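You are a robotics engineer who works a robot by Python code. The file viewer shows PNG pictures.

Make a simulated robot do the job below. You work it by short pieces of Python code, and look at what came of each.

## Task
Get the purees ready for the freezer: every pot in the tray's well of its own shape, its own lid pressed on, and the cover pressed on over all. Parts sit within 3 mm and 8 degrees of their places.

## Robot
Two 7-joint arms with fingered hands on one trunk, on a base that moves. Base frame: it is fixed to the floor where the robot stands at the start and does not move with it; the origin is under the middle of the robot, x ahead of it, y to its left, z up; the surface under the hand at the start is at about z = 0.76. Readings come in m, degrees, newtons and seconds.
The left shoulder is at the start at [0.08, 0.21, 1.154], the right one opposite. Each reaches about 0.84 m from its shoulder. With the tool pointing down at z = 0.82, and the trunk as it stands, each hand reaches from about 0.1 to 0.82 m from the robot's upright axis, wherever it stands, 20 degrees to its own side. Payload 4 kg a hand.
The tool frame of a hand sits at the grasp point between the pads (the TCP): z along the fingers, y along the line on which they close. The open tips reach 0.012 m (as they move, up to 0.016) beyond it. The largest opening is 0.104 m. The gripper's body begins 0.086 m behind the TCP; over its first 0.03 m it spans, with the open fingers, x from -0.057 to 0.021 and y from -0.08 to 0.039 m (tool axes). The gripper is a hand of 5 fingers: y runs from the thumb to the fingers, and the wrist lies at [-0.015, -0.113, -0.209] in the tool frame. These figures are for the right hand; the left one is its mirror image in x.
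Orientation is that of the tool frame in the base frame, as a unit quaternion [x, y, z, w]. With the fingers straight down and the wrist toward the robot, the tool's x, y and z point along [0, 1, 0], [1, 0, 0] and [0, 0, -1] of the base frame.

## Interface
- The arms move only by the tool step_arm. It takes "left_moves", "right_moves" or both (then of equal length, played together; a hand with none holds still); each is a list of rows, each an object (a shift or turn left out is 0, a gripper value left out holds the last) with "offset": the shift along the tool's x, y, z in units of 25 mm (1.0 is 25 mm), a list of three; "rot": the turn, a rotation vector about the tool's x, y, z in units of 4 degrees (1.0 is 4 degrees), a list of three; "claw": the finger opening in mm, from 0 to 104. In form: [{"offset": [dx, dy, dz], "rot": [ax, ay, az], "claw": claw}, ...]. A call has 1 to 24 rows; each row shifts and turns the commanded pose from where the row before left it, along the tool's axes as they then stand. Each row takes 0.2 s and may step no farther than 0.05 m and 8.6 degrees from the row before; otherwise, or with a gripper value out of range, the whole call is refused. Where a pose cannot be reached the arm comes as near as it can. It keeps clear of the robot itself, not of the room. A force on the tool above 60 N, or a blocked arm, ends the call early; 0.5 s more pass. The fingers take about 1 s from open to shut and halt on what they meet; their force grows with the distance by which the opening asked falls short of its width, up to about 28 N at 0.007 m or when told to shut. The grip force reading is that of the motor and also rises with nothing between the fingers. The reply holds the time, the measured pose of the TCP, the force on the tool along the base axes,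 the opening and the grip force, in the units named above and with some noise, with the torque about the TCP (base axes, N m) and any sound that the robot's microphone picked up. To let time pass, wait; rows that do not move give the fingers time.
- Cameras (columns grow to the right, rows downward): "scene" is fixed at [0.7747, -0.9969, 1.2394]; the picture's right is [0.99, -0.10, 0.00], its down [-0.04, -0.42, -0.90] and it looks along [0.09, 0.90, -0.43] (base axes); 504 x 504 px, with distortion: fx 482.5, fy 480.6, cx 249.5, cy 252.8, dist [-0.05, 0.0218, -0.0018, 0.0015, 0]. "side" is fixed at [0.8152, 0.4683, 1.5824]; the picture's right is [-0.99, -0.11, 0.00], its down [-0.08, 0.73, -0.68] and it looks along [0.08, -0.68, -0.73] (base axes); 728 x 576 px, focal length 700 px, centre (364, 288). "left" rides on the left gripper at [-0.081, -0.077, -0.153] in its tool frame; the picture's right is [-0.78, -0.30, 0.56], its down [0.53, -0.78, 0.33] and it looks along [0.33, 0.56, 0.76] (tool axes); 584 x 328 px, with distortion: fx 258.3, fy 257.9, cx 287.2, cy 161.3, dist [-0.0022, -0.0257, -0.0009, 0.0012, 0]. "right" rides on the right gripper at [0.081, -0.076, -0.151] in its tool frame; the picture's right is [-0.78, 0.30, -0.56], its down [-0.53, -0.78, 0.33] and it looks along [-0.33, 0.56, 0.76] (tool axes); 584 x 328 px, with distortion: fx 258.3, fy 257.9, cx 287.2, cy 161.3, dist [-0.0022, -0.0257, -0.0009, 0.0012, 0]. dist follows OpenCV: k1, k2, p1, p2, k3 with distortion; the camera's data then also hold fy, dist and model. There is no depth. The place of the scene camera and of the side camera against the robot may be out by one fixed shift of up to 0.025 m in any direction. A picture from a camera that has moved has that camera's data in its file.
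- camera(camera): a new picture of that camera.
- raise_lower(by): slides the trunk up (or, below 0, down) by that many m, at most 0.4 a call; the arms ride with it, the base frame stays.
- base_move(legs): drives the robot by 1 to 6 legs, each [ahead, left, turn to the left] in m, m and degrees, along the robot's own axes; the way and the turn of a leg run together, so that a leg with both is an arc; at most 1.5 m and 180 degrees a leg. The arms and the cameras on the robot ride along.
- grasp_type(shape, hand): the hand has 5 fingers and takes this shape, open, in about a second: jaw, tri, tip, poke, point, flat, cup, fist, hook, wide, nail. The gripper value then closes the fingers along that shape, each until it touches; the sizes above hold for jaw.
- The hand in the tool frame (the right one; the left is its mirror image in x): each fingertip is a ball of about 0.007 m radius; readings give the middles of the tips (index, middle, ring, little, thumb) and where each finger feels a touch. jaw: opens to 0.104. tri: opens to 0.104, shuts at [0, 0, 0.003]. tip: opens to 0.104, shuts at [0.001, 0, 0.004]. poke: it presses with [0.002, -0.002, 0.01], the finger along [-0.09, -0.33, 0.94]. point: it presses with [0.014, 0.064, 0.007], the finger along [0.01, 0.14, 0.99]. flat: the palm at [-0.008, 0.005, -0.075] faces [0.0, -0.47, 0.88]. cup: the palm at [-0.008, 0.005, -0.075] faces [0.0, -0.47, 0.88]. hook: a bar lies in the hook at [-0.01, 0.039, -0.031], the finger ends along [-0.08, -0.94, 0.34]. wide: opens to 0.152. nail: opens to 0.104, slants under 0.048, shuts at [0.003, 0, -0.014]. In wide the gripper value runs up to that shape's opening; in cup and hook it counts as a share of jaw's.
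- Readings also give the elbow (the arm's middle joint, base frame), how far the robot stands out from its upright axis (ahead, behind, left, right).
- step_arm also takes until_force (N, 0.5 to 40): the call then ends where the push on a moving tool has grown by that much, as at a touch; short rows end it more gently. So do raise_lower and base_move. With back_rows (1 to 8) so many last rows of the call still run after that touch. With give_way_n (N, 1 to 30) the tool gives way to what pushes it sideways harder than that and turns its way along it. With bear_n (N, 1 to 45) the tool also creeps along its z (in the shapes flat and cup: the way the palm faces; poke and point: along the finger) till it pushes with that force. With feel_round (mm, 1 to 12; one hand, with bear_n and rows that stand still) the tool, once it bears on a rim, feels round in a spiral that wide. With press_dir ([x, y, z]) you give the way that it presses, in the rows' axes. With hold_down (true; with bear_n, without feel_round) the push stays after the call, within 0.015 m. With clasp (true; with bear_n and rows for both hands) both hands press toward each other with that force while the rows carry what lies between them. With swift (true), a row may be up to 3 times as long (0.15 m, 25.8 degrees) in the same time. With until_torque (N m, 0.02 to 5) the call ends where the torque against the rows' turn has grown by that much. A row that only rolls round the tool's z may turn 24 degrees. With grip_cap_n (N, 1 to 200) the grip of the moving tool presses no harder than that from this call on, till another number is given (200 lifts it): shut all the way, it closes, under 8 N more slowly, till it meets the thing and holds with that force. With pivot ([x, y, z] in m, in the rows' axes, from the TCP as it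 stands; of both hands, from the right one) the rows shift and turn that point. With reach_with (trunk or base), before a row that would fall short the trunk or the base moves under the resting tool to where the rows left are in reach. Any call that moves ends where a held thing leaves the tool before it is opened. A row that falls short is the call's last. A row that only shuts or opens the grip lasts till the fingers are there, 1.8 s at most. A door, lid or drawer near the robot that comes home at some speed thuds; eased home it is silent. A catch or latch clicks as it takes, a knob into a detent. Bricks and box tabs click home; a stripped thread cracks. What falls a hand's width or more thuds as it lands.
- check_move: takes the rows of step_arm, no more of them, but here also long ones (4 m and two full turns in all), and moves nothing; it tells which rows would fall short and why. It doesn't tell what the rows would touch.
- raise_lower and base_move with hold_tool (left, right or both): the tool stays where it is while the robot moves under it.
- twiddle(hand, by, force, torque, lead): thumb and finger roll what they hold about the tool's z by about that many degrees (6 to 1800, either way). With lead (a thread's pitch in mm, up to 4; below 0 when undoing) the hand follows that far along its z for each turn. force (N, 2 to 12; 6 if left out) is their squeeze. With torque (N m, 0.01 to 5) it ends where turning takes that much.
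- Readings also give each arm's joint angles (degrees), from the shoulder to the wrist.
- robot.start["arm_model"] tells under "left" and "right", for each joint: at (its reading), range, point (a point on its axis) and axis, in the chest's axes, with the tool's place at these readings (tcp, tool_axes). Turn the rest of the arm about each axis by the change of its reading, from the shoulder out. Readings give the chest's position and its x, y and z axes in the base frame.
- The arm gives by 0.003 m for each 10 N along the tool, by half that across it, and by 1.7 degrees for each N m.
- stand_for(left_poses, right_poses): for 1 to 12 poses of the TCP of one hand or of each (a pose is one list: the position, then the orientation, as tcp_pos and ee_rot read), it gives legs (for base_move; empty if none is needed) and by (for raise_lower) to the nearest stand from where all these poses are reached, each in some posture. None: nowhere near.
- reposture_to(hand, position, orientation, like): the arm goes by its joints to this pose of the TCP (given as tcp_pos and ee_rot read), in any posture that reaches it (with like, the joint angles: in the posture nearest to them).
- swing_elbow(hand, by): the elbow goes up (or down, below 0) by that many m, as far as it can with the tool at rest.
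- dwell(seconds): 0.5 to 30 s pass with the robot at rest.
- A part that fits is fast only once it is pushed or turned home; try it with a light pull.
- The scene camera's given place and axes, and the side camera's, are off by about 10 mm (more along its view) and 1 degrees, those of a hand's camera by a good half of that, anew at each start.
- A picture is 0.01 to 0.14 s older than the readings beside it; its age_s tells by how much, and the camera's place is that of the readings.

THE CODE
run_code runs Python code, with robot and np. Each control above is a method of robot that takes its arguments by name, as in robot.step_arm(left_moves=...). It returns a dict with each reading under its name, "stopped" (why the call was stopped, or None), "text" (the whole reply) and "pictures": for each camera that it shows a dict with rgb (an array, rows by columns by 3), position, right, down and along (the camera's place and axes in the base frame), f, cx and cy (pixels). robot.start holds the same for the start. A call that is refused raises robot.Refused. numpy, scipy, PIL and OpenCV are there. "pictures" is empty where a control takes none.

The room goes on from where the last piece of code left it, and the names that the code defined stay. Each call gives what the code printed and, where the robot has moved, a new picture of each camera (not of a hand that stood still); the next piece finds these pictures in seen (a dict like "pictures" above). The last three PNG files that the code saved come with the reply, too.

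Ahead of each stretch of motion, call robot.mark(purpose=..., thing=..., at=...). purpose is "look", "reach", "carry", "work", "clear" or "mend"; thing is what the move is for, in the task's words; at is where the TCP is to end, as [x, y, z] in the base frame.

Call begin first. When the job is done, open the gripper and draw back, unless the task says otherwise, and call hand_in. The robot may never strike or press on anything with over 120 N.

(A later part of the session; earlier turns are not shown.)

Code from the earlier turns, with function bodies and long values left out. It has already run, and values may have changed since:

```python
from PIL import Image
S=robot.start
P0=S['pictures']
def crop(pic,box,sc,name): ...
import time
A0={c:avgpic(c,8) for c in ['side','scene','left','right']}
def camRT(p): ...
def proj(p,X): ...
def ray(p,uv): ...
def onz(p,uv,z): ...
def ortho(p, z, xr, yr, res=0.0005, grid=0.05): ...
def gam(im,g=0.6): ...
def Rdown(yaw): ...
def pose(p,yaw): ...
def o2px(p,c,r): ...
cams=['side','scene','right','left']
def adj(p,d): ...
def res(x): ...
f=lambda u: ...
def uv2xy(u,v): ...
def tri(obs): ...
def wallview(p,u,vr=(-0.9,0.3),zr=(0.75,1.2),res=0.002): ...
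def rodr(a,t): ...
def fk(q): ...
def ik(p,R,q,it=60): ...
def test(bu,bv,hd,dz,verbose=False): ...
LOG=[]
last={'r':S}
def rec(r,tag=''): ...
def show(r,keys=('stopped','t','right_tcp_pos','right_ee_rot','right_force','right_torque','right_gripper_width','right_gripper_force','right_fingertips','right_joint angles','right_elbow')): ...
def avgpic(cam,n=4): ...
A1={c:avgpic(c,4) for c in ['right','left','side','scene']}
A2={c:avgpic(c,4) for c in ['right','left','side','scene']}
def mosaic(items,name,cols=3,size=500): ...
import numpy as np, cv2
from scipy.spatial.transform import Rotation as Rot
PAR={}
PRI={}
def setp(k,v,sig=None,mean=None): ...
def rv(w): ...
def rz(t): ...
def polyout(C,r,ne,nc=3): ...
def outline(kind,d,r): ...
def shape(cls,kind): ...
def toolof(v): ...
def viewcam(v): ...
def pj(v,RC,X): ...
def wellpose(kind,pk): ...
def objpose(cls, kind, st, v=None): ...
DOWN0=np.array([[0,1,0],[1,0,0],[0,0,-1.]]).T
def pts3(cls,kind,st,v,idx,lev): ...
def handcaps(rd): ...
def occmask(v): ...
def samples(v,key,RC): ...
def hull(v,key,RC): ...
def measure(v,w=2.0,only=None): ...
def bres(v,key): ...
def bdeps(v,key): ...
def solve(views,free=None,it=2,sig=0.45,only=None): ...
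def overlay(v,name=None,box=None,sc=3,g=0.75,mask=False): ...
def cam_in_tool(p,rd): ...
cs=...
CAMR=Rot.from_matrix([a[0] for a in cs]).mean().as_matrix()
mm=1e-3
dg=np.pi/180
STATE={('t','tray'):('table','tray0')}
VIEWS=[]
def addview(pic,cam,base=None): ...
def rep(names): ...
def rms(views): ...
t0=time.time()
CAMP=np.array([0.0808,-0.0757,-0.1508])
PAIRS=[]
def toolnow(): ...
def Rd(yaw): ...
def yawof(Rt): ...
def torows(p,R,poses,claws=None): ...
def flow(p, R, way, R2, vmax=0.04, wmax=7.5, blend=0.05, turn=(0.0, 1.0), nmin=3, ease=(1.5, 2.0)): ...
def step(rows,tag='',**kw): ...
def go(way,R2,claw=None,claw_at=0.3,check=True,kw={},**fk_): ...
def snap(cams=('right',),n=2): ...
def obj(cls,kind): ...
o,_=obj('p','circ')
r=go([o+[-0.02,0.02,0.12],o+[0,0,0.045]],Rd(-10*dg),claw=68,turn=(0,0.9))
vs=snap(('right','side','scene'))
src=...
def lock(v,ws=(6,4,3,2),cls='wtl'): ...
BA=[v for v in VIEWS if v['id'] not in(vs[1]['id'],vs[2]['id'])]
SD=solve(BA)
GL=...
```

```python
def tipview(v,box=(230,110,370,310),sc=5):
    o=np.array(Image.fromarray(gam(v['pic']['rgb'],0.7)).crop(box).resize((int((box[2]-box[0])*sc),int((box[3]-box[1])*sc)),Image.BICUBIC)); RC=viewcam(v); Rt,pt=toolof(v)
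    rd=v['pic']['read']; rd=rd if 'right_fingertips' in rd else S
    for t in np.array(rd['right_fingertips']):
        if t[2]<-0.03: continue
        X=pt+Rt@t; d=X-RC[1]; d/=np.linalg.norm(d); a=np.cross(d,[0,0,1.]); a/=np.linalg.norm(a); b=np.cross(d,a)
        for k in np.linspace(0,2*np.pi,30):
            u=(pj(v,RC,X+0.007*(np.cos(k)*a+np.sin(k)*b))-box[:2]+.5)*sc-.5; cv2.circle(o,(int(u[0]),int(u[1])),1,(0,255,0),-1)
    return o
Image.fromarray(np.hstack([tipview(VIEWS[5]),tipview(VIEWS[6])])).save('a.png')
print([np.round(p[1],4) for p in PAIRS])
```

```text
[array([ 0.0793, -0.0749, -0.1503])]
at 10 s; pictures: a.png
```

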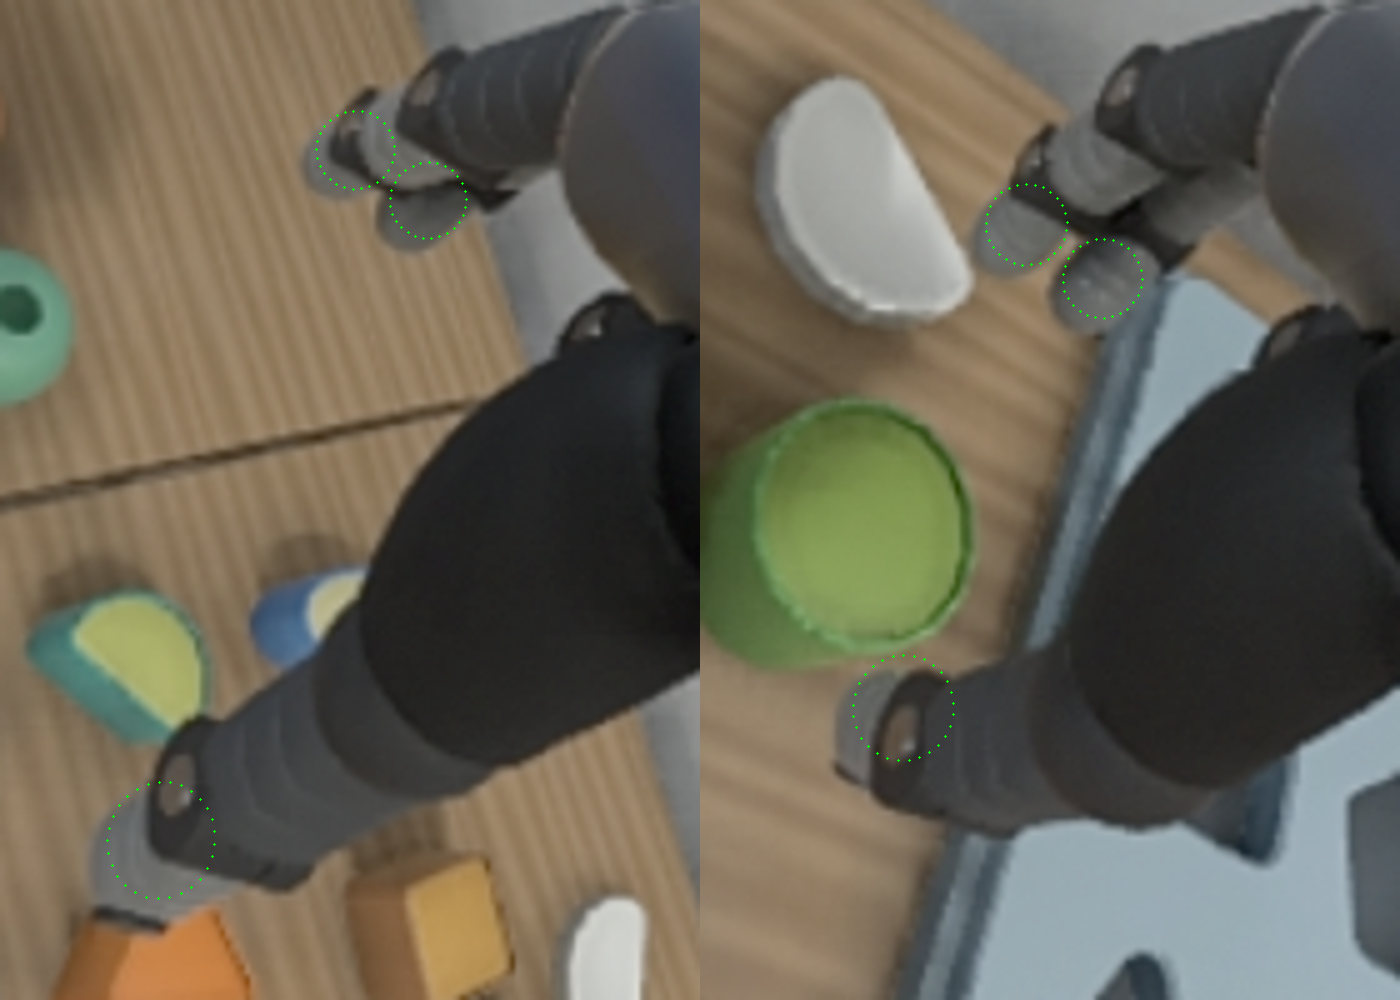

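```python
src=src.replace("        for k in names: m,s=PRI[k]","""        for ds,fn in EXTRA:
            ds=[d for d in ds if d in pos]
            if not ds: continue
            r0=fn(); J=[]
            for d in ds:
                for i in range(len(PAR[d])):
                    o=PAR[d][i]; PAR[d][i]=o+1e-6; J.append((fn()-r0)/1e-6); PAR[d][i]=o
            J=np.array(J).T; ii=np.concatenate([pos[d] for d in ds]); Hs[np.ix_(ii,ii)]+=J.T@J; g[ii]+=J.T@r0
        for k in names: m,s=PRI[k]""")
src=src.replace("np.stack([p['f']*x+p['cx']+pp[0],p.get('fy',p['f'])*y+p['cy']+pp[1]],-1)","np.stack([p['f']*x*(1+pp[2])+p['cx']+pp[0]*p['f'],p.get('fy',p['f'])*y*(1+pp[2])+p['cy']+pp[1]*p['f']],-1)").replace("pp=PAR['pp']","pp=PAR['pp_'+v['cam']]").replace(",'pp']",",'pp_'+v['cam']]")
exec(src); open('fit.py','w').write(src)
for c in cams: setp('pp_'+c,[0,0,0],[0.003,0.003,0.003])
TIPOBS=[(5,0,(343,160),.6),(5,1,(415,213),.6),(5,4,(146,862),1.2),(6,0,(314,236),.6),(6,1,(391,292),.6),(6,4,(188,724),1.0)]
def tipres():
    r=[]
    for vi,i,u,s in TIPOBS:
        v=VIEWS[vi]; Rt,pt=toolof(v); r+=list((pj(v,viewcam(v),pt+Rt@np.array(v['pic']['read']['right_fingertips'][i]))-((np.array(u)+.5)/5-.5+[230,110]))/s)
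    return np.array(r)
EXTRA=[(['cam_right','pp_right'],tipres)]
PRI['cam_right']=(np.zeros(6),np.array([.005,.005,.012,.008,.008,.008]))
def addview(pic,cam,base=None):
    v=dict(pic=pic,cam=cam,objs=dict(STATE),blk={},id=len(VIEWS))
    if cam in('right','left'):
        v['jit']='jit%d'%v['id']; setp(v['jit'],np.zeros(6),[0.15*mm]*3+[0.03*dg]*3)
    VIEWS.append(v); return v
setp('jit6',np.zeros(6),[0.15*mm]*3+[0.03*dg]*3)
for w in (1.7,1.7):
    SD=solve(BA)
    for v in BA: measure(v,w)
SD=solve(BA); rms(BA); print(tipres().round(1))
GL=[k for k in PAR if k[:2] in('h_',) or k[:3] in('off','cam','bas','pp_') or k in('ztab','pitch','tray0','floor')]
rep(GL+[v['jit'] for v in BA if v.get('jit')]); print(obj('p','circ'))
```

```text
0 side {'w': 0.17, 't': 0.16, 'l': 0.33, 'p': 0.5}
1 scene {'w': 0.15, 't': 0.2, 'l': 0.33, 'p': 0.54}
2 right {'w': 0.21, 't': 0.2, 'l': 0.31, 'p': 0.48}
3 left {'l': 0.33, 'p': 0.29}
4 right {'t': 0.08, 'l': 0.34, 'p': 0.46}
5 right {'l': 0.44, 'p': 0.57}
6 right {'w': 0.39, 't': 0.27, 'l': 0.27, 'p': 0.52}
[ 0.1  0.8  0.4 -0.2  0.  -1.4  0.1  0.4 -0.4 -0.4  0.2 -0.6]
cam_side [-5.38  5.01 12.41 -3.5   6.31  3.97] [1.42 0.98 2.75 2.47 1.93 1.24]
cam_scene [ -7.08  18.38   3.72   1.79 -10.03  -0.7 ] [1.43 1.21 2.74 2.95 2.74 0.81]
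cam_right [  1.07   2.91 -16.89  -0.5    7.49   2.91] [0.33 0.34 1.09 1.41 1.6  1.24]
cam_left [ 4.14 -2.61  3.63  0.46 -4.05  9.24] [1.4  1.4  1.72 3.   3.4  2.26]
off_w [1.07] [0.11]
off_l [3.08] [0.08]
ztab [761.34] [1.02]
h_p [36.27] [0.23]
h_l [8.17] [0.2]
h_t [15.73] [0.21]
h_c [45.] 0
floor [4.] 0
pitch [72.25] [0.15]
tray0 [1065.01 -378.14 -179.89] [0.44 0.76 1.73]
base0 [-0.27  1.78 -2.79] [0.94 1.18 1.02]
base1 [-1.12  2.89 -0.98] [0.37 0.57 0.84]
pp_side [-1.91 -1.45 -0.23] [1.72 2.48 2.57]
pp_scene [-1.63 -0.16 -0.15] [2.43 2.82 2.29]
pp_right [-2.42 -2.17 -3.31] [1.67 1.71 1.68]
pp_left [-1.97 -0.35 -0.37] [2.73 2.74 2.87]
jit2 [-0.    0.01 -0.01  0.72  0.11 -0.14] [0.15 0.15 0.15 0.47 0.5  0.51]
jit3 [ 0.   -0.   -0.   -0.03 -0.    0.03] [0.15 0.15 0.15 0.52 0.52 0.52]
jit4 [-0.01  0.02 -0.03  0.16 -0.11 -0.14] [0.15 0.15 0.14 0.49 0.48 0.51]
jit5 [ 0.03 -0.07  0.11 -0.5  -0.38 -0.2 ] [0.15 0.15 0.14 0.49 0.49 0.47]
jit6 [-0.02  0.05 -0.07 -0.11  0.08  0.53] [0.15 0.15 0.14 0.47 0.51 0.47]
(array([ 1.0951, -0.2075,  0.7976]), np.float64(1.1159982025685728e-06))
at 10 s; pictures: none, as the robot has not moved
```

```python
o,_=obj('p','circ'); tgt=o+[0,0,-0.0063]
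r=go([tgt],Rd(-10*dg),check=False,kw=dict(),vmax=0.025)
r=step([{'claw':30}],'grip',grip_cap_n=12); print(r['text'])
vs=snap(('right',)); v=vs[0]; measure(v,2.5); overlay(v,'a.png',(180,100,400,290),6)
```

```text
TEXT: ["right joints allow a turn about the tool's z of: [110.0, -120.0]"]
rows 4 err mm [ 1.13 -2.61 -1.42] deg [-0.19  0.12 -0.16] elbow [ 0.693 -0.193  0.912] chest z 1.1938 F [0.3, -0.8, -0.5] t 11.3
TEXT: ["right joints allow a turn about the tool's z of: [110.0, -120.0]"]
t: 12.6
left_tcp_pos: [0.6796, 0.374, 1.0485]
left_ee_rot: [0.425, 0.905, -0.002, -0.001]
left_force: [-0.2, -0.2, 0.1]
left_mean force: [-0.09, -0.15, 0.13]
left_torque: [0.0, -0.01, 0.02]
left_gripper_width: 0.1034
left_gripper_force: 0.0
left_shape: jaw
left_fingertips: [[-0.007, 0.0581, 0.0033], [0.0114, 0.0591, 0.0042], [0.028, 0.0599, 0.0007], [0.0439, 0.0565, -0.0181], [-0.0001, -0.0584, 0.0018]]
left_joint angles: [1.9, 49.1, -0.6, 103.3, 1.4, -115.4, -0.4]
left_elbow: [0.4847, 0.2296, 0.9838]
right_tcp_pos: [1.0954, -0.2082, 0.7909]
right_ee_rot: [0.767, 0.641, -0.002, 0.0]
right_force: [0.5, -0.4, 0.3]
right_mean force: [0.21, -0.05, 0.18]
right_torque: [0.02, -0.02, 0.02]
right_gripper_width: 0.0393
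right_gripper_force: 12.1
right_shape: tri
right_fingertips: [[0.0089, 0.0264, 0.0041], [-0.009, 0.0261, 0.0046], [-0.0251, -0.0068, -0.0602], [-0.0364, -0.0083, -0.0659], [0.0009, -0.0278, 0.0032]]
right_touch: [[0.0066, 0.0216, 0.004], [-0.0068, 0.0215, 0.0038], -, -, [0.0002, -0.0234, 0.0027]]
right_joint angles: [22.0, 23.5, 18.4, 81.3, -13.6, -67.1, 9.7]
right_elbow: [0.6929, -0.1932, 0.9118]
right joints allow a turn about the tool's z of: [110.0, -120.0]
trunk travel left (down, up): [-0.569, 0.271]
robot x, y, heading: [0.4031, -0.1235, 39.7]
stands out: [0.607, 0.27, 0.276, 0.569]
chest position: [0.4047, -0.1202, 1.1938]
chest axes: [[0.7686, 0.6398, -0.0026], [-0.6398, 0.7686, 0.0005], [0.0023, 0.0013, 1.0]]
at 13 s; pictures: scene, right, side, a.png
```

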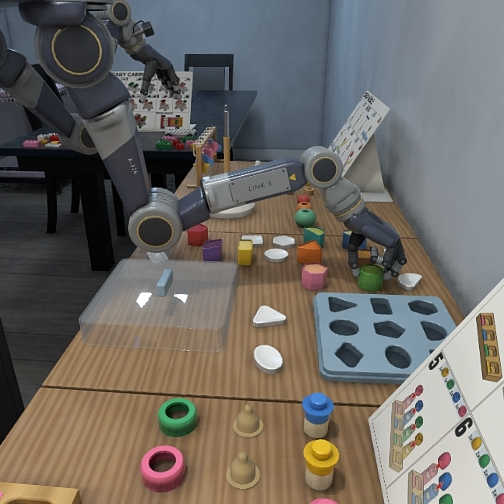

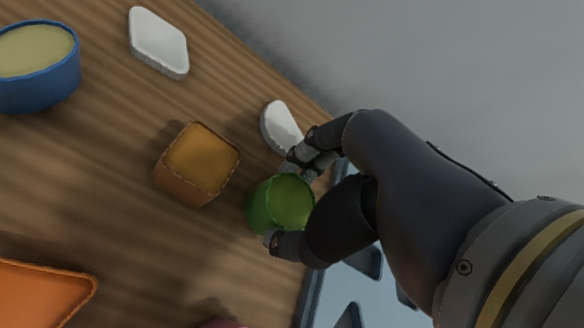

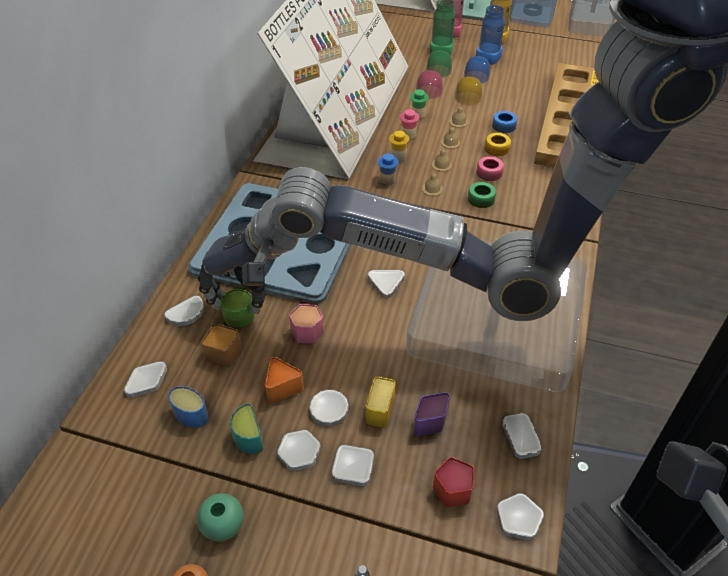

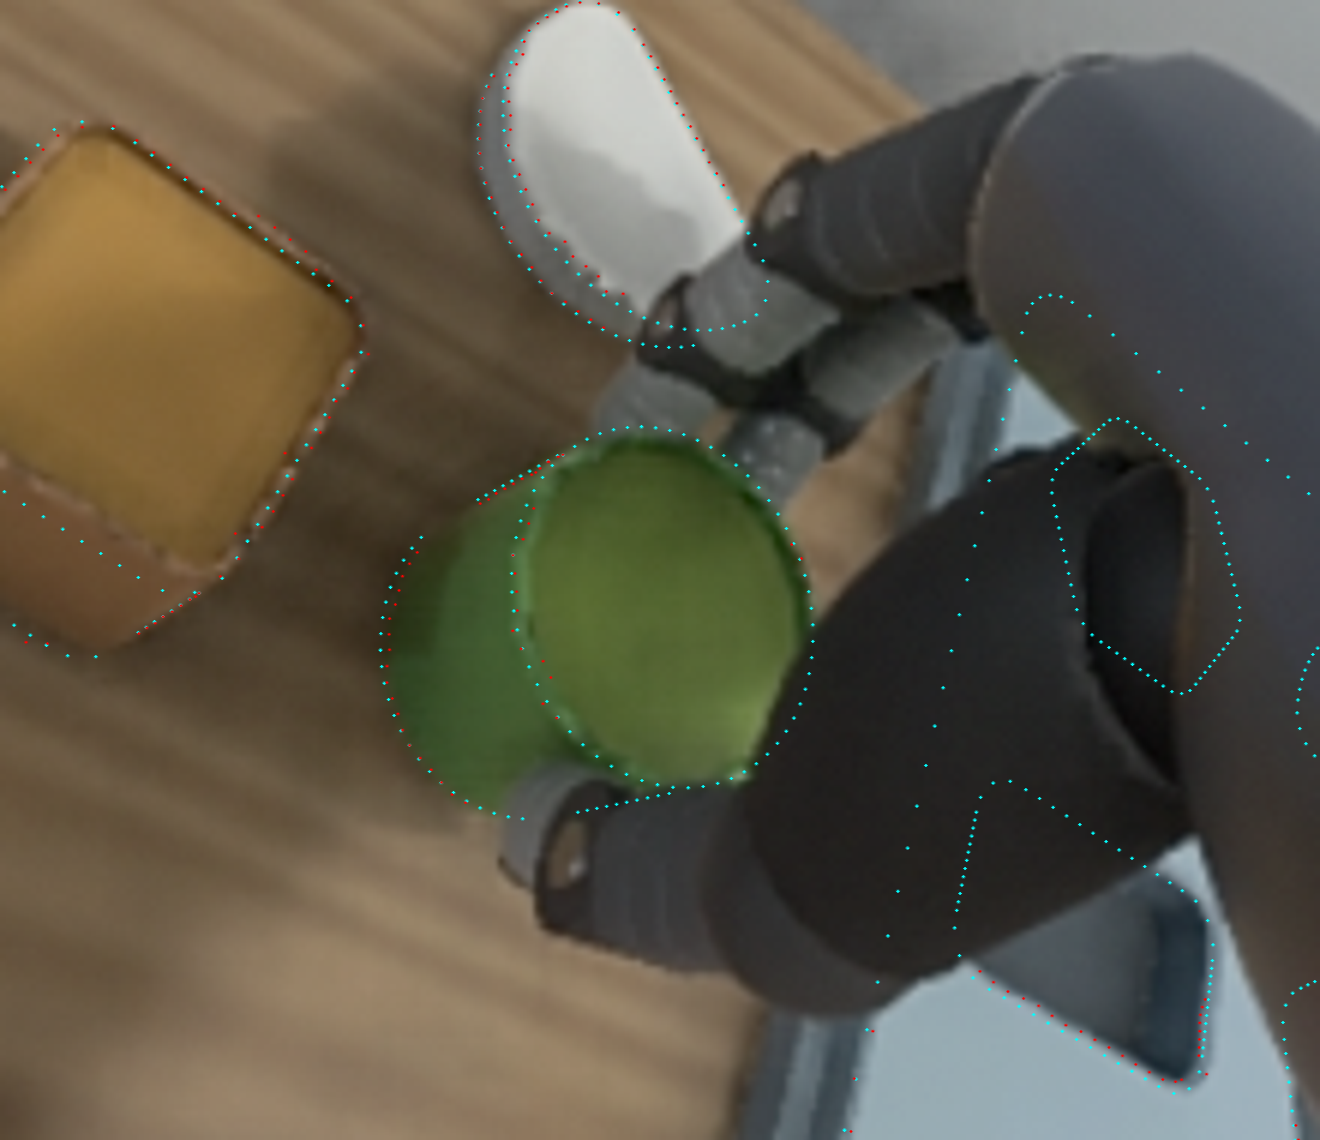

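```python
p,R=toolnow(); print('pic err now',(p-tgt)*1000,np.degrees(Rot.from_matrix(R@Rd(-10*dg).T).as_rotvec()))
for tag,rd in LOG[-3:]:
    Rr=Rot.from_quat(rd['right_ee_rot']).as_matrix(); pp,RR,_,_=fk(rd['right_joint angles']); Rc=np.array(rd['chest axes']).T; pf=Rc@pp+rd['chest position']
    print(tag,'read',(np.array(rd['right_tcp_pos'])-tgt)*1000,np.degrees(Rot.from_matrix(Rr@Rd(-10*dg).T).as_rotvec()),'fk',(pf-tgt)*1000,np.degrees(Rot.from_matrix(Rc@RR@Rd(-10*dg).T).as_rotvec()))
print([np.round(a[1],4) for a in cs+PAIRS])
print(seen['right']['position'],v['pic']['position'])
lock(v,(3,2.5,2)); 
j=v['jit']; print(PAR[j]*1000); print(r['right_touch'])
```

```text
pic err now [ 1.1377 -2.3277 -1.3692] [-0.1926  0.0766 -0.1649]
go read [ 1.1878  3.6701 50.6985] [ 0.1473 -0.1756  0.1834] fk [ 0.8435  2.3509 51.028 ] [ 0.282  -0.2381  0.1352]
go read [ 0.2878 -1.0299 -0.5015] [-0.1474  0.1756 -0.2274] fk [-0.3663 -1.5075  1.0089] [-0.155   0.0519 -0.2109]
grip read [ 0.2878 -0.7299 -0.4015] [-0.1474  0.1756 -0.2274] fk [-0.6399 -0.8319  0.3852] [-0.1334  0.034  -0.1803]
[array([ 0.0807, -0.075 , -0.1499]), array([ 0.0793, -0.0752, -0.1499]), array([ 0.0803, -0.0747, -0.1522]), array([ 0.0793, -0.0749, -0.1503]), array([ 0.0794, -0.0749, -0.1497])]
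[ 1.0362 -0.1164  0.9405] [ 1.0362 -0.1164  0.9405]
[-1.347   1.0083  1.1186  0.8211  1.1538 -1.5531]
[[0.0066, 0.0216, 0.004], [-0.0068, 0.0215, 0.0038], None, None, [0.0002, -0.0234, 0.0027]]
at 13 s; pictures: none, as the robot has not moved
```

```python
CAMP=np.array([0.0798,-0.0749,-0.1504])
JS=[0.8*mm]*3+[0.15*dg]*3
for v_ in VIEWS:
    if v_.get('jit'): PRI[v_['jit']]=(np.zeros(6),np.array(JS))
def addview(pic,cam,base=None):
    v=dict(pic=pic,cam=cam,objs=dict(STATE),blk={},id=len(VIEWS))
    if cam in('right','left'): v['jit']='jit%d'%v['id']; setp(v['jit'],np.zeros(6),JS); last['hv']=v
    v['hv']=last['hv']; VIEWS.append(v); return v
src=src.replace("def occmask(v):","def occmask(v,near=False):").replace("for a,b,r1,r2 in handcaps(rd)]","for a,b,r1,r2 in (handcaps(rd)[-2:] if near and v['cam']=='right' else handcaps(rd))]")
src=src.replace("M=occmask(v)\n","M=occmask(v); M2=occmask(v,True)\n").replace("ok&=M[ui[:,1],ui[:,0]]==0","ok&=(M2 if (v['objs'][key][0]=='hand' or key in v.get('near',())) else M)[ui[:,1],ui[:,0]]==0")
src=src.replace("(sc>5); ko","(sc>2.5); ko").replace("(b>5)","(b>(2.5 if key[0]=='p' else 4))").replace("wt=np.clip(b/25,0.3,1)","wt=np.clip(b/15,0.35,1)").replace("/z+2.5),1,-1)","/z+1.5),1,-1)")
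exec(src); open('fit.py','w').write(src)
def inhand(key,v):
    # the pose on the table, as a pose in the hand
    R,o,h,_=objpose(*key,STATE[key],v); Rt,pt=toolof(v); L=Rt@DOWN0.T; d=L.T@(o-pt); Rl=L.T@R; nm='%s_%s_h%d'%(*key,v['id'])
    yw=np.arctan2(Rl[1,0],Rl[0,0]); tl=Rot.from_matrix(Rl@rz(-yw)).as_rotvec()
    setp(nm,[d[0],d[1],yw,d[2],tl[0],tl[1]],[3*mm,3*mm,1e-3 if key[1]=='circ' else 8*dg,1.5*mm,2*dg,2*dg]); STATE[key]=('hand',nm); return nm
v['near']=[('p','circ')]; BA.append(v)
for w in (2,1.7):
    measure(v,w); SD=solve(BA)
rep(['cam_right','pp_right','ztab','tray0','base0','base1']+[b['jit'] for b in BA if b.get('jit')]); rms([v])
nm=inhand(('p','circ'),v); print(PAR[nm])
def target_for(key,o_t,yaw_t):
    # the tool pose that brings the held thing's top face to o_t, level, at yaw_t
    q=PAR[STATE[key][1]]; Rl=rv(np.r_[q[4:6],0])@rz(q[2]); L=rz(yaw_t)@Rl.T
    return o_t-L@np.array([q[0],q[1],q[3]]),L@DOWN0
ow,yw=obj('w','circ'); pt,Rt=target_for(('p','circ'),ow+[0,0,PAR['h_p'][0]+0.007],0.0); print(pt)
p,R=toolnow()
robot.mark(purpose='carry',thing='round green pot to its well',at=[float(a) for a in pt-[0,0,0.019]])
r=go([p+[0,0,0.05],pt+[0,0,0.027],pt],Rt,blend=0.04,vmax=0.035)
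vs=snap(('right','side','scene'),3)
for x_ in vs: measure(x_,2.5)
overlay(vs[0],'a.png',(100,60,440,328),4.4,mask=True)
```

```text
cam_right [  0.21   3.05 -17.29  -1.66   4.21   1.22] [0.43 0.49 1.17 2.08 2.07 2.13]
pp_right [ 0.16 -2.5  -0.48] [1.87 1.69 1.89]
ztab [759.95] [1.27]
tray0 [1065.73 -378.19 -180.32] [0.9  1.08 2.39]
base0 [-0.66  0.22 -1.18] [1.37 1.51 1.94]
base1 [-0.63  1.01  0.5 ] [1.06 1.32 1.97]
jit2 [-0.21  0.1  -0.2   2.52  0.7  -0.66] [0.76 0.77 0.55 1.42 1.66 2.01]
jit3 [ 0.1  -0.06 -0.13 -0.52  0.02  0.51] [0.79 0.79 0.79 2.51 2.5  2.5 ]
jit4 [-0.1   0.16  0.11  1.59 -1.31 -0.86] [0.75 0.76 0.5  1.87 1.67 1.98]
jit5 [ 0.28 -0.49  0.42 -1.22 -1.1   0.3 ] [0.64 0.64 0.52 1.89 1.83 1.4 ]
jit6 [ 0.52 -0.29 -0.58 -0.46  0.26  2.05] [0.53 0.52 0.45 1.35 1.64 1.34]
jit9 [-0.59  0.6   0.43 -0.09  1.21 -0.23] [0.54 0.52 0.51 1.38 1.58 1.36]
9 right {'w': 0.23, 't': 0.47, 'l': 0.37, 'p': 0.71}
[ 0.0005  0.0007  0.1776  0.0054  0.0038 -0.0019]
[ 0.994  -0.3658  0.8135]
check: every row is in reach
right fingertips at the last pose, as now bent (base frame): [[1.021, -0.361, 0.81], [1.017, -0.379, 0.811], [0.982, -0.389, 0.875], [0.979, -0.399, 0.881], [0.966, -0.361, 0.812]]
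TEXT: ["right joints allow a turn about the tool's z of: [200.0, -190.0]"]
rows 9 err mm [0.92 0.85 2.62] deg [ 0.09 -0.05 -0.06] elbow [ 0.645 -0.223  0.9  ] chest z 1.1938 F [0.1, -0.6, -0.6] t 14.9
at 15 s; pictures: scene, right, side, a.png
```

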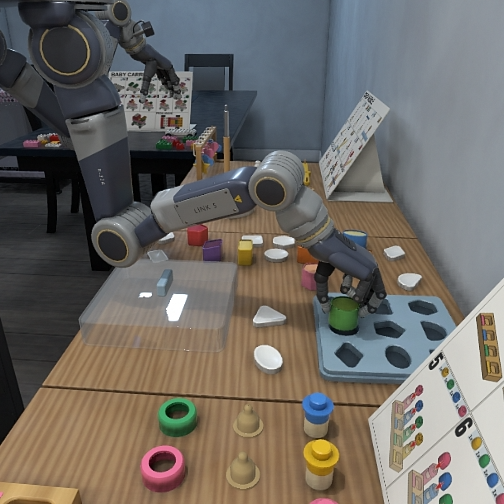

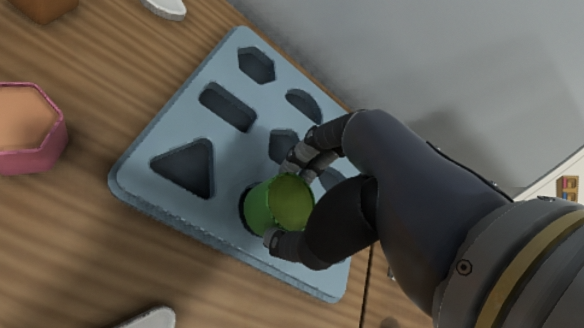

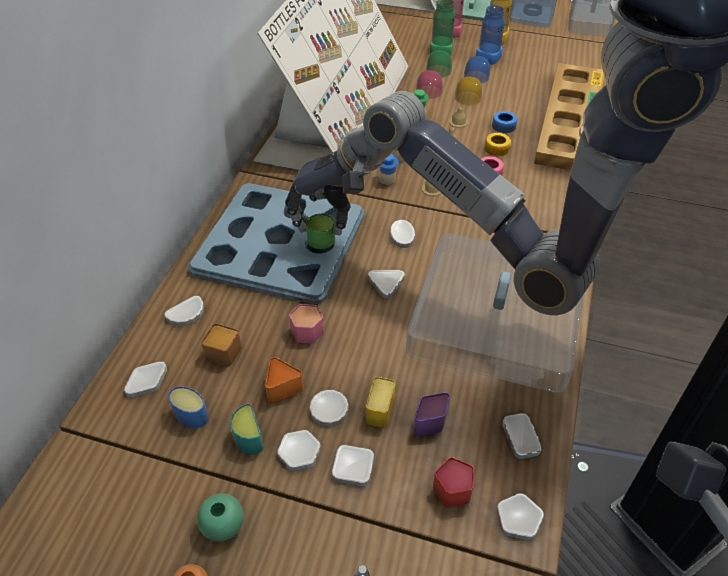

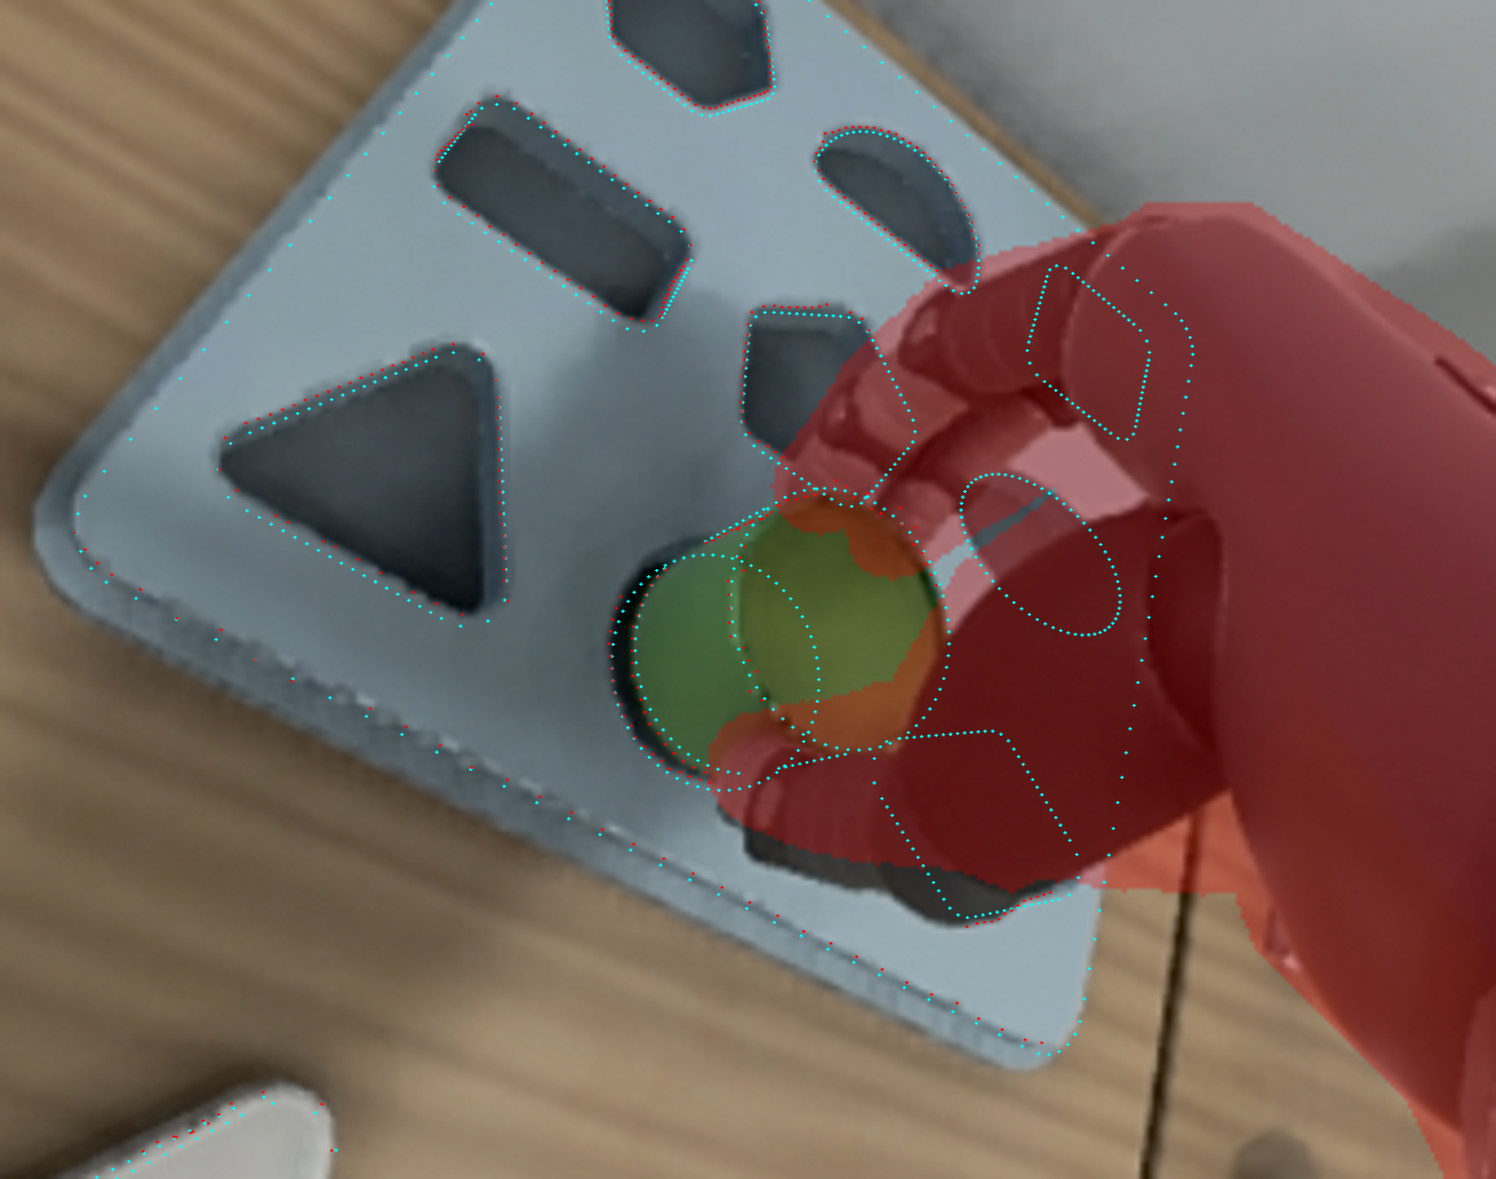

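```python
src=src.replace("tb=np.array([0.004,-0.038,-0.09]); tm=tb+0.72*(tips[4]-tb)+[0,-0.002,0]","tb=np.array([0.004,-0.044,-0.09]); tm=tb+0.78*(tips[4]-tb)+[0,-0.003,0]")
src=src.replace("[330,262],[300,250],[302,215],[318,188],[340,172]","[345,262],[310,255],[307,215],[314,198],[330,182],[345,174]")
exec(src); open('fit.py','w').write(src)
def touchres(key,nm,rd):
    T=[np.array(t) for t in rd.get('right_touch',[]) if t is not None]
    def fn():
        q=PAR[nm]; Rl=rv(np.r_[q[4:6],0])@rz(q[2]); P,N=shape(*key); r=[]
        for t in T:
            x=(Rl.T@(DOWN0@t-[q[0],q[1],q[3]]))[:2]; d=((x-P)*N).sum(1); r.append(d.max()+0.0001)
        return np.array(r)/0.0005
    return fn
def fit_held(key,vs,ws=(3,2,1.6),extra_free=(),touch=True):
    nm=STATE[key][1]; hv=vs[0]; fr=[nm,hv['jit']]+list(extra_free)
    ex=([nm],touchres(key,nm,hv['pic']['read']))
    if touch and len(ex[1]()): EXTRA.append(ex)
    for w in ws:
        for x_ in vs: measure(x_,w,only=None if x_ is hv else [k for k in x_['objs'] if k==key or k[0] in 'wt'])
        sd=solve(vs,fr)
    if touch and len(ex[1]()): EXTRA.remove(ex)
    q=PAR[nm]; print('in hand mm',(q[[0,1,3]]*1000).round(2),'deg',np.degrees(q[[2,4,5]]).round(2),'sd',(sd[nm][[0,1,3]]*1000).round(2),np.degrees(sd[nm][[2,4,5]]).round(2),'jit',(PAR[hv['jit']]*1000).round(1),'touch',(ex[1]()*0.5).round(2))
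    print('rms',[(x_['cam'],len(x_['blk'][key]['idx']),round(float(np.sqrt(np.mean(bres(x_,key)**2))),2)) for x_ in vs if key in x_['blk']])
    return sd
def around(v,X,h,size=500):
    u=pj(v,viewcam(v),X); return cv2.resize(overlay(v,None,(u[0]-h,u[1]-h,int(u[0]-h)+2*h,int(u[1]-h)+2*h),size/(2*h),g=0.65),(size,size))
def trio(vs,X,name='a.png'):
    Image.fromarray(np.hstack([around(x_,X,{'right':62,'side':32,'scene':32}[x_['cam']],520) for x_ in vs])).save(name)
key=('p','circ')
def gap(key,vs,to):
    R,o,h,_=objpose(*key,STATE[key],vs[0]); ob=o-h*R[:,2]; ow,yw=obj(*to); n={'tri':3,'pent':5,'hex':6,'sq':4,'half':1,'circ':1000}.get(key[1],2); per=2*np.pi/n
    dy=(yw-np.arctan2(R[1,0],R[0,0])+per/2)%per-per/2
    print('to go mm',((ow-ob)*1000).round(2),'yaw',round(np.degrees(dy),2),'tilt',np.degrees(R[:2,2]).round(2)); return ow-ob,dy,R,ob
fit_held(key,vs[:1]); gap(key,vs,('w','circ'))
fit_held(key,vs); gap(key,vs,('w','circ'))
BA+=vs
for w in (1.6,):
    SD=solve(BA)
    for x_ in vs: measure(x_,w,only=None if x_ is vs[0] else [k for k in x_['objs'] if k==key or k[0] in 'wt'])
    SD=solve(BA)
fit_held(key,vs,(1.6,)); gap(key,vs,('w','circ')); rms(vs); rep(['cam_right','pp_right','ztab','tray0','h_t','h_p','off_w'])
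trio(vs,obj('w','circ')[0]+[0,0,0.02])
```

```text
in hand mm [-0.04  0.02  5.14] deg [10.18  1.9   1.74] sd [0.29 0.26 0.4 ] [0.06 0.58 0.68] jit [-1.6 -0.9 -0.1 -0.5  0.5  2.2] touch [ 1.04 -0.2   0.04]
rms [('right', 68, 0.55)]
to go mm [ 2.28 -0.68 -9.29] yaw 0.02 tilt [ 1.51 -2.04]
in hand mm [-0.18  0.28  5.31] deg [10.18  1.49  1.76] sd [0.25 0.22 0.21] [0.06 0.53 0.64] jit [-1.7 -0.9 -0.1 -0.7  0.4  2.1] touch [ 1.13  0.   -0.11]
rms [('right', 67, 0.52), ('side', 66, 0.64), ('scene', 70, 0.5)]
to go mm [ 2.44 -0.72 -9.45] yaw 0.03 tilt [ 1.59 -1.62]
in hand mm [-0.35  0.3   5.33] deg [10.18  1.3   1.36] sd [0.26 0.23 0.2 ] [0.06 0.54 0.67] jit [-1.  -0.5  0.  -0.6  0.7  1.5] touch [ 1.2   0.06 -0.25]
rms [('right', 68, 0.52), ('side', 67, 0.6), ('scene', 72, 0.52)]
to go mm [ 2.31 -0.45 -9.39] yaw 0.16 tilt [ 1.25 -1.38]
10 right {'w': 0.29, 't': 0.49, 'l': 0.54, 'p': 0.47}
11 side {'w': 0.18, 't': 0.28, 'l': 0.89, 'p': 0.62}
12 scene {'w': 0.2, 't': 0.34, 'l': 0.63, 'p': 0.67}
cam_right [  0.34   3.18 -17.25  -3.1    4.95   2.73] [0.39 0.44 1.   1.81 1.89 1.86]
pp_right [ 0.07 -3.49 -0.34] [1.67 1.51 1.72]
ztab [760.36] [1.01]
tray0 [1066.23 -377.56 -178.74] [0.73 0.82 2.02]
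h_t [15.58] [0.17]
h_p [36.14] [0.18]
off_w [1.03] [0.07]
at 15 s; pictures: a.png
```

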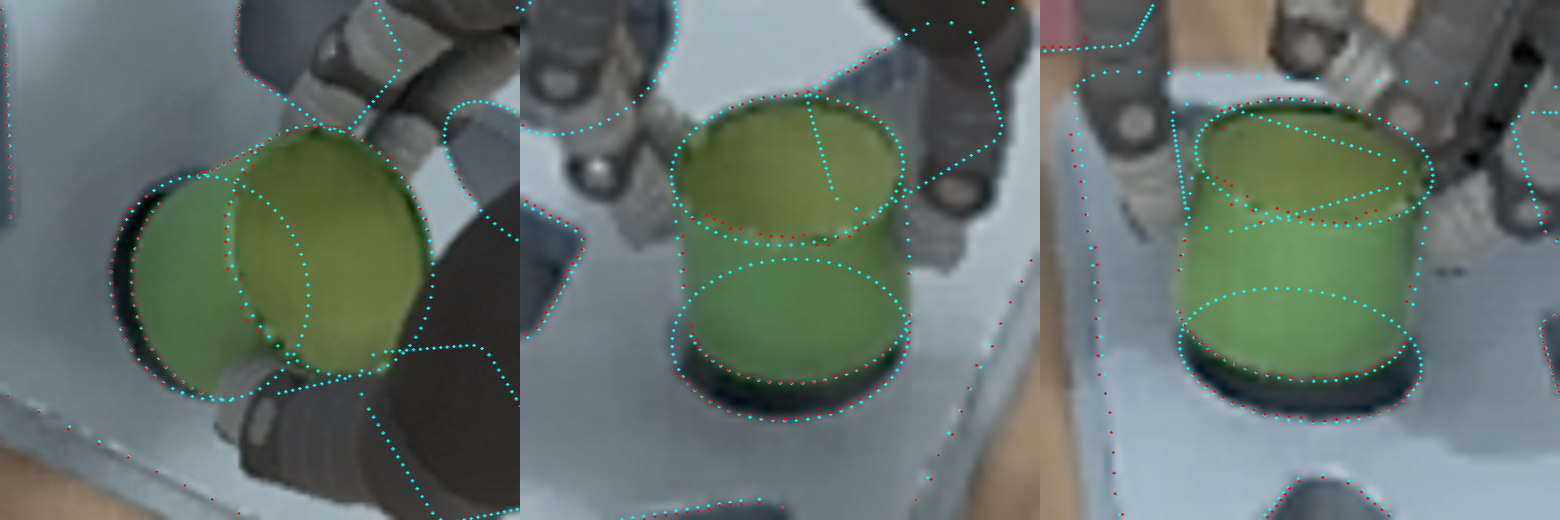

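```python
def lower_rows(key,vs,to,depths,tiltgain=0.6,claw=None):
    d,dy,Ro,ob=gap(key,vs,to); Rt,pt=toolof(vs[0]); w=np.cross(Ro[:,2],[0,0,1.])*tiltgain+[0,0,0 if key[1]=='circ' else dy]; poses=[]
    for z,f_ in depths:
        Rw=rv(w*f_); poses.append((ob+np.r_[d[:2]*f_,d[2]-z]+Rw@(pt-ob),Rw@Rt))
    return torows(pt,Rt,poses),pt,poses
dep=[(-0.007,0.7),(-0.0035,1),(-0.001,1),(0.002,1),(0.005,1),(0.008,1)]+[(0.008+0.0012*i,1) for i in range(1,8)]
rows,pt,poses=lower_rows(key,vs,('w','circ'),dep)
r=step(rows,'insert',until_force=4); show(r); print(r.get('right_touch'))
vs2=snap(('right','side','scene'),3)
fit_held(key,vs2); gap(key,vs2,('w','circ')); trio(vs2,obj('w','circ')[0]+[0,0,0.012])
```

```text
to go mm [ 2.31 -0.45 -9.39] yaw 0.16 tilt [ 1.25 -1.38]
STOPPED: stopped in row 11 (right hand): the force on the tool changed by as much as was asked; the commanded pose now lies on the row's line, as far along as the tool got
TEXT: ["right joints allow a turn about the tool's z of: [190.0, -190.0]", "stopped in row 11 (right hand): the force on the tool changed by as much as was asked; the commanded pose now lies on the row's line, as far along as the tool got"]
{'stopped': "stopped in row 11 (right hand): the force on the tool changed by as much as was asked; the commanded pose now lies on the row's line, as far along as the tool got", 't': 17.6, 'right_tcp_pos': [0.9955, -0.365, 0.7954], 'right_ee_rot': [0.767, 0.641, -0.004, 0.01], 'right_force': [-0.7, -1.2, 0.9], 'right_torque': [0.04, 0.02, -0.02], 'right_gripper_width': 0.0389, 'right_gripper_force': 11.6, 'right_fingertips': [[0.0089, 0.0264, 0.0041], [-0.0076, 0.0256, 0.0024], [-0.0256, -0.0039, -0.0653], [-0.0381, -0.0054, -0.0698], [0.0013, -0.0291, 0.0032]], 'right_joint angles': [38.2, 10.2, 28.9, 98.6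, 5.7, -71.3, -18.7], 'right_elbow': [0.6308, -0.2207, 0.8956]}
[[0.0068, 0.0222, 0.0041], [-0.007, 0.0214, 0.0037], None, None, [0.0, -0.0234, 0.0032]]
in hand mm [-0.28  0.77  5.04] deg [10.18  1.3   1.11] sd [0.25 0.23 0.25] [0.06 0.63 0.8 ] jit [ 0.3 -0.8  1.5 -0.1  1.2  0.9] touch [0.61 0.46 0.19]
rms [('right', 53, 0.63), ('side', 58, 0.75), ('scene', 65, 0.93)]
to go mm [-0.42  0.14 11.12] yaw -0.15 tilt [ 0.47 -0.36]
at 18 s; pictures: scene, right, side, a.png
```

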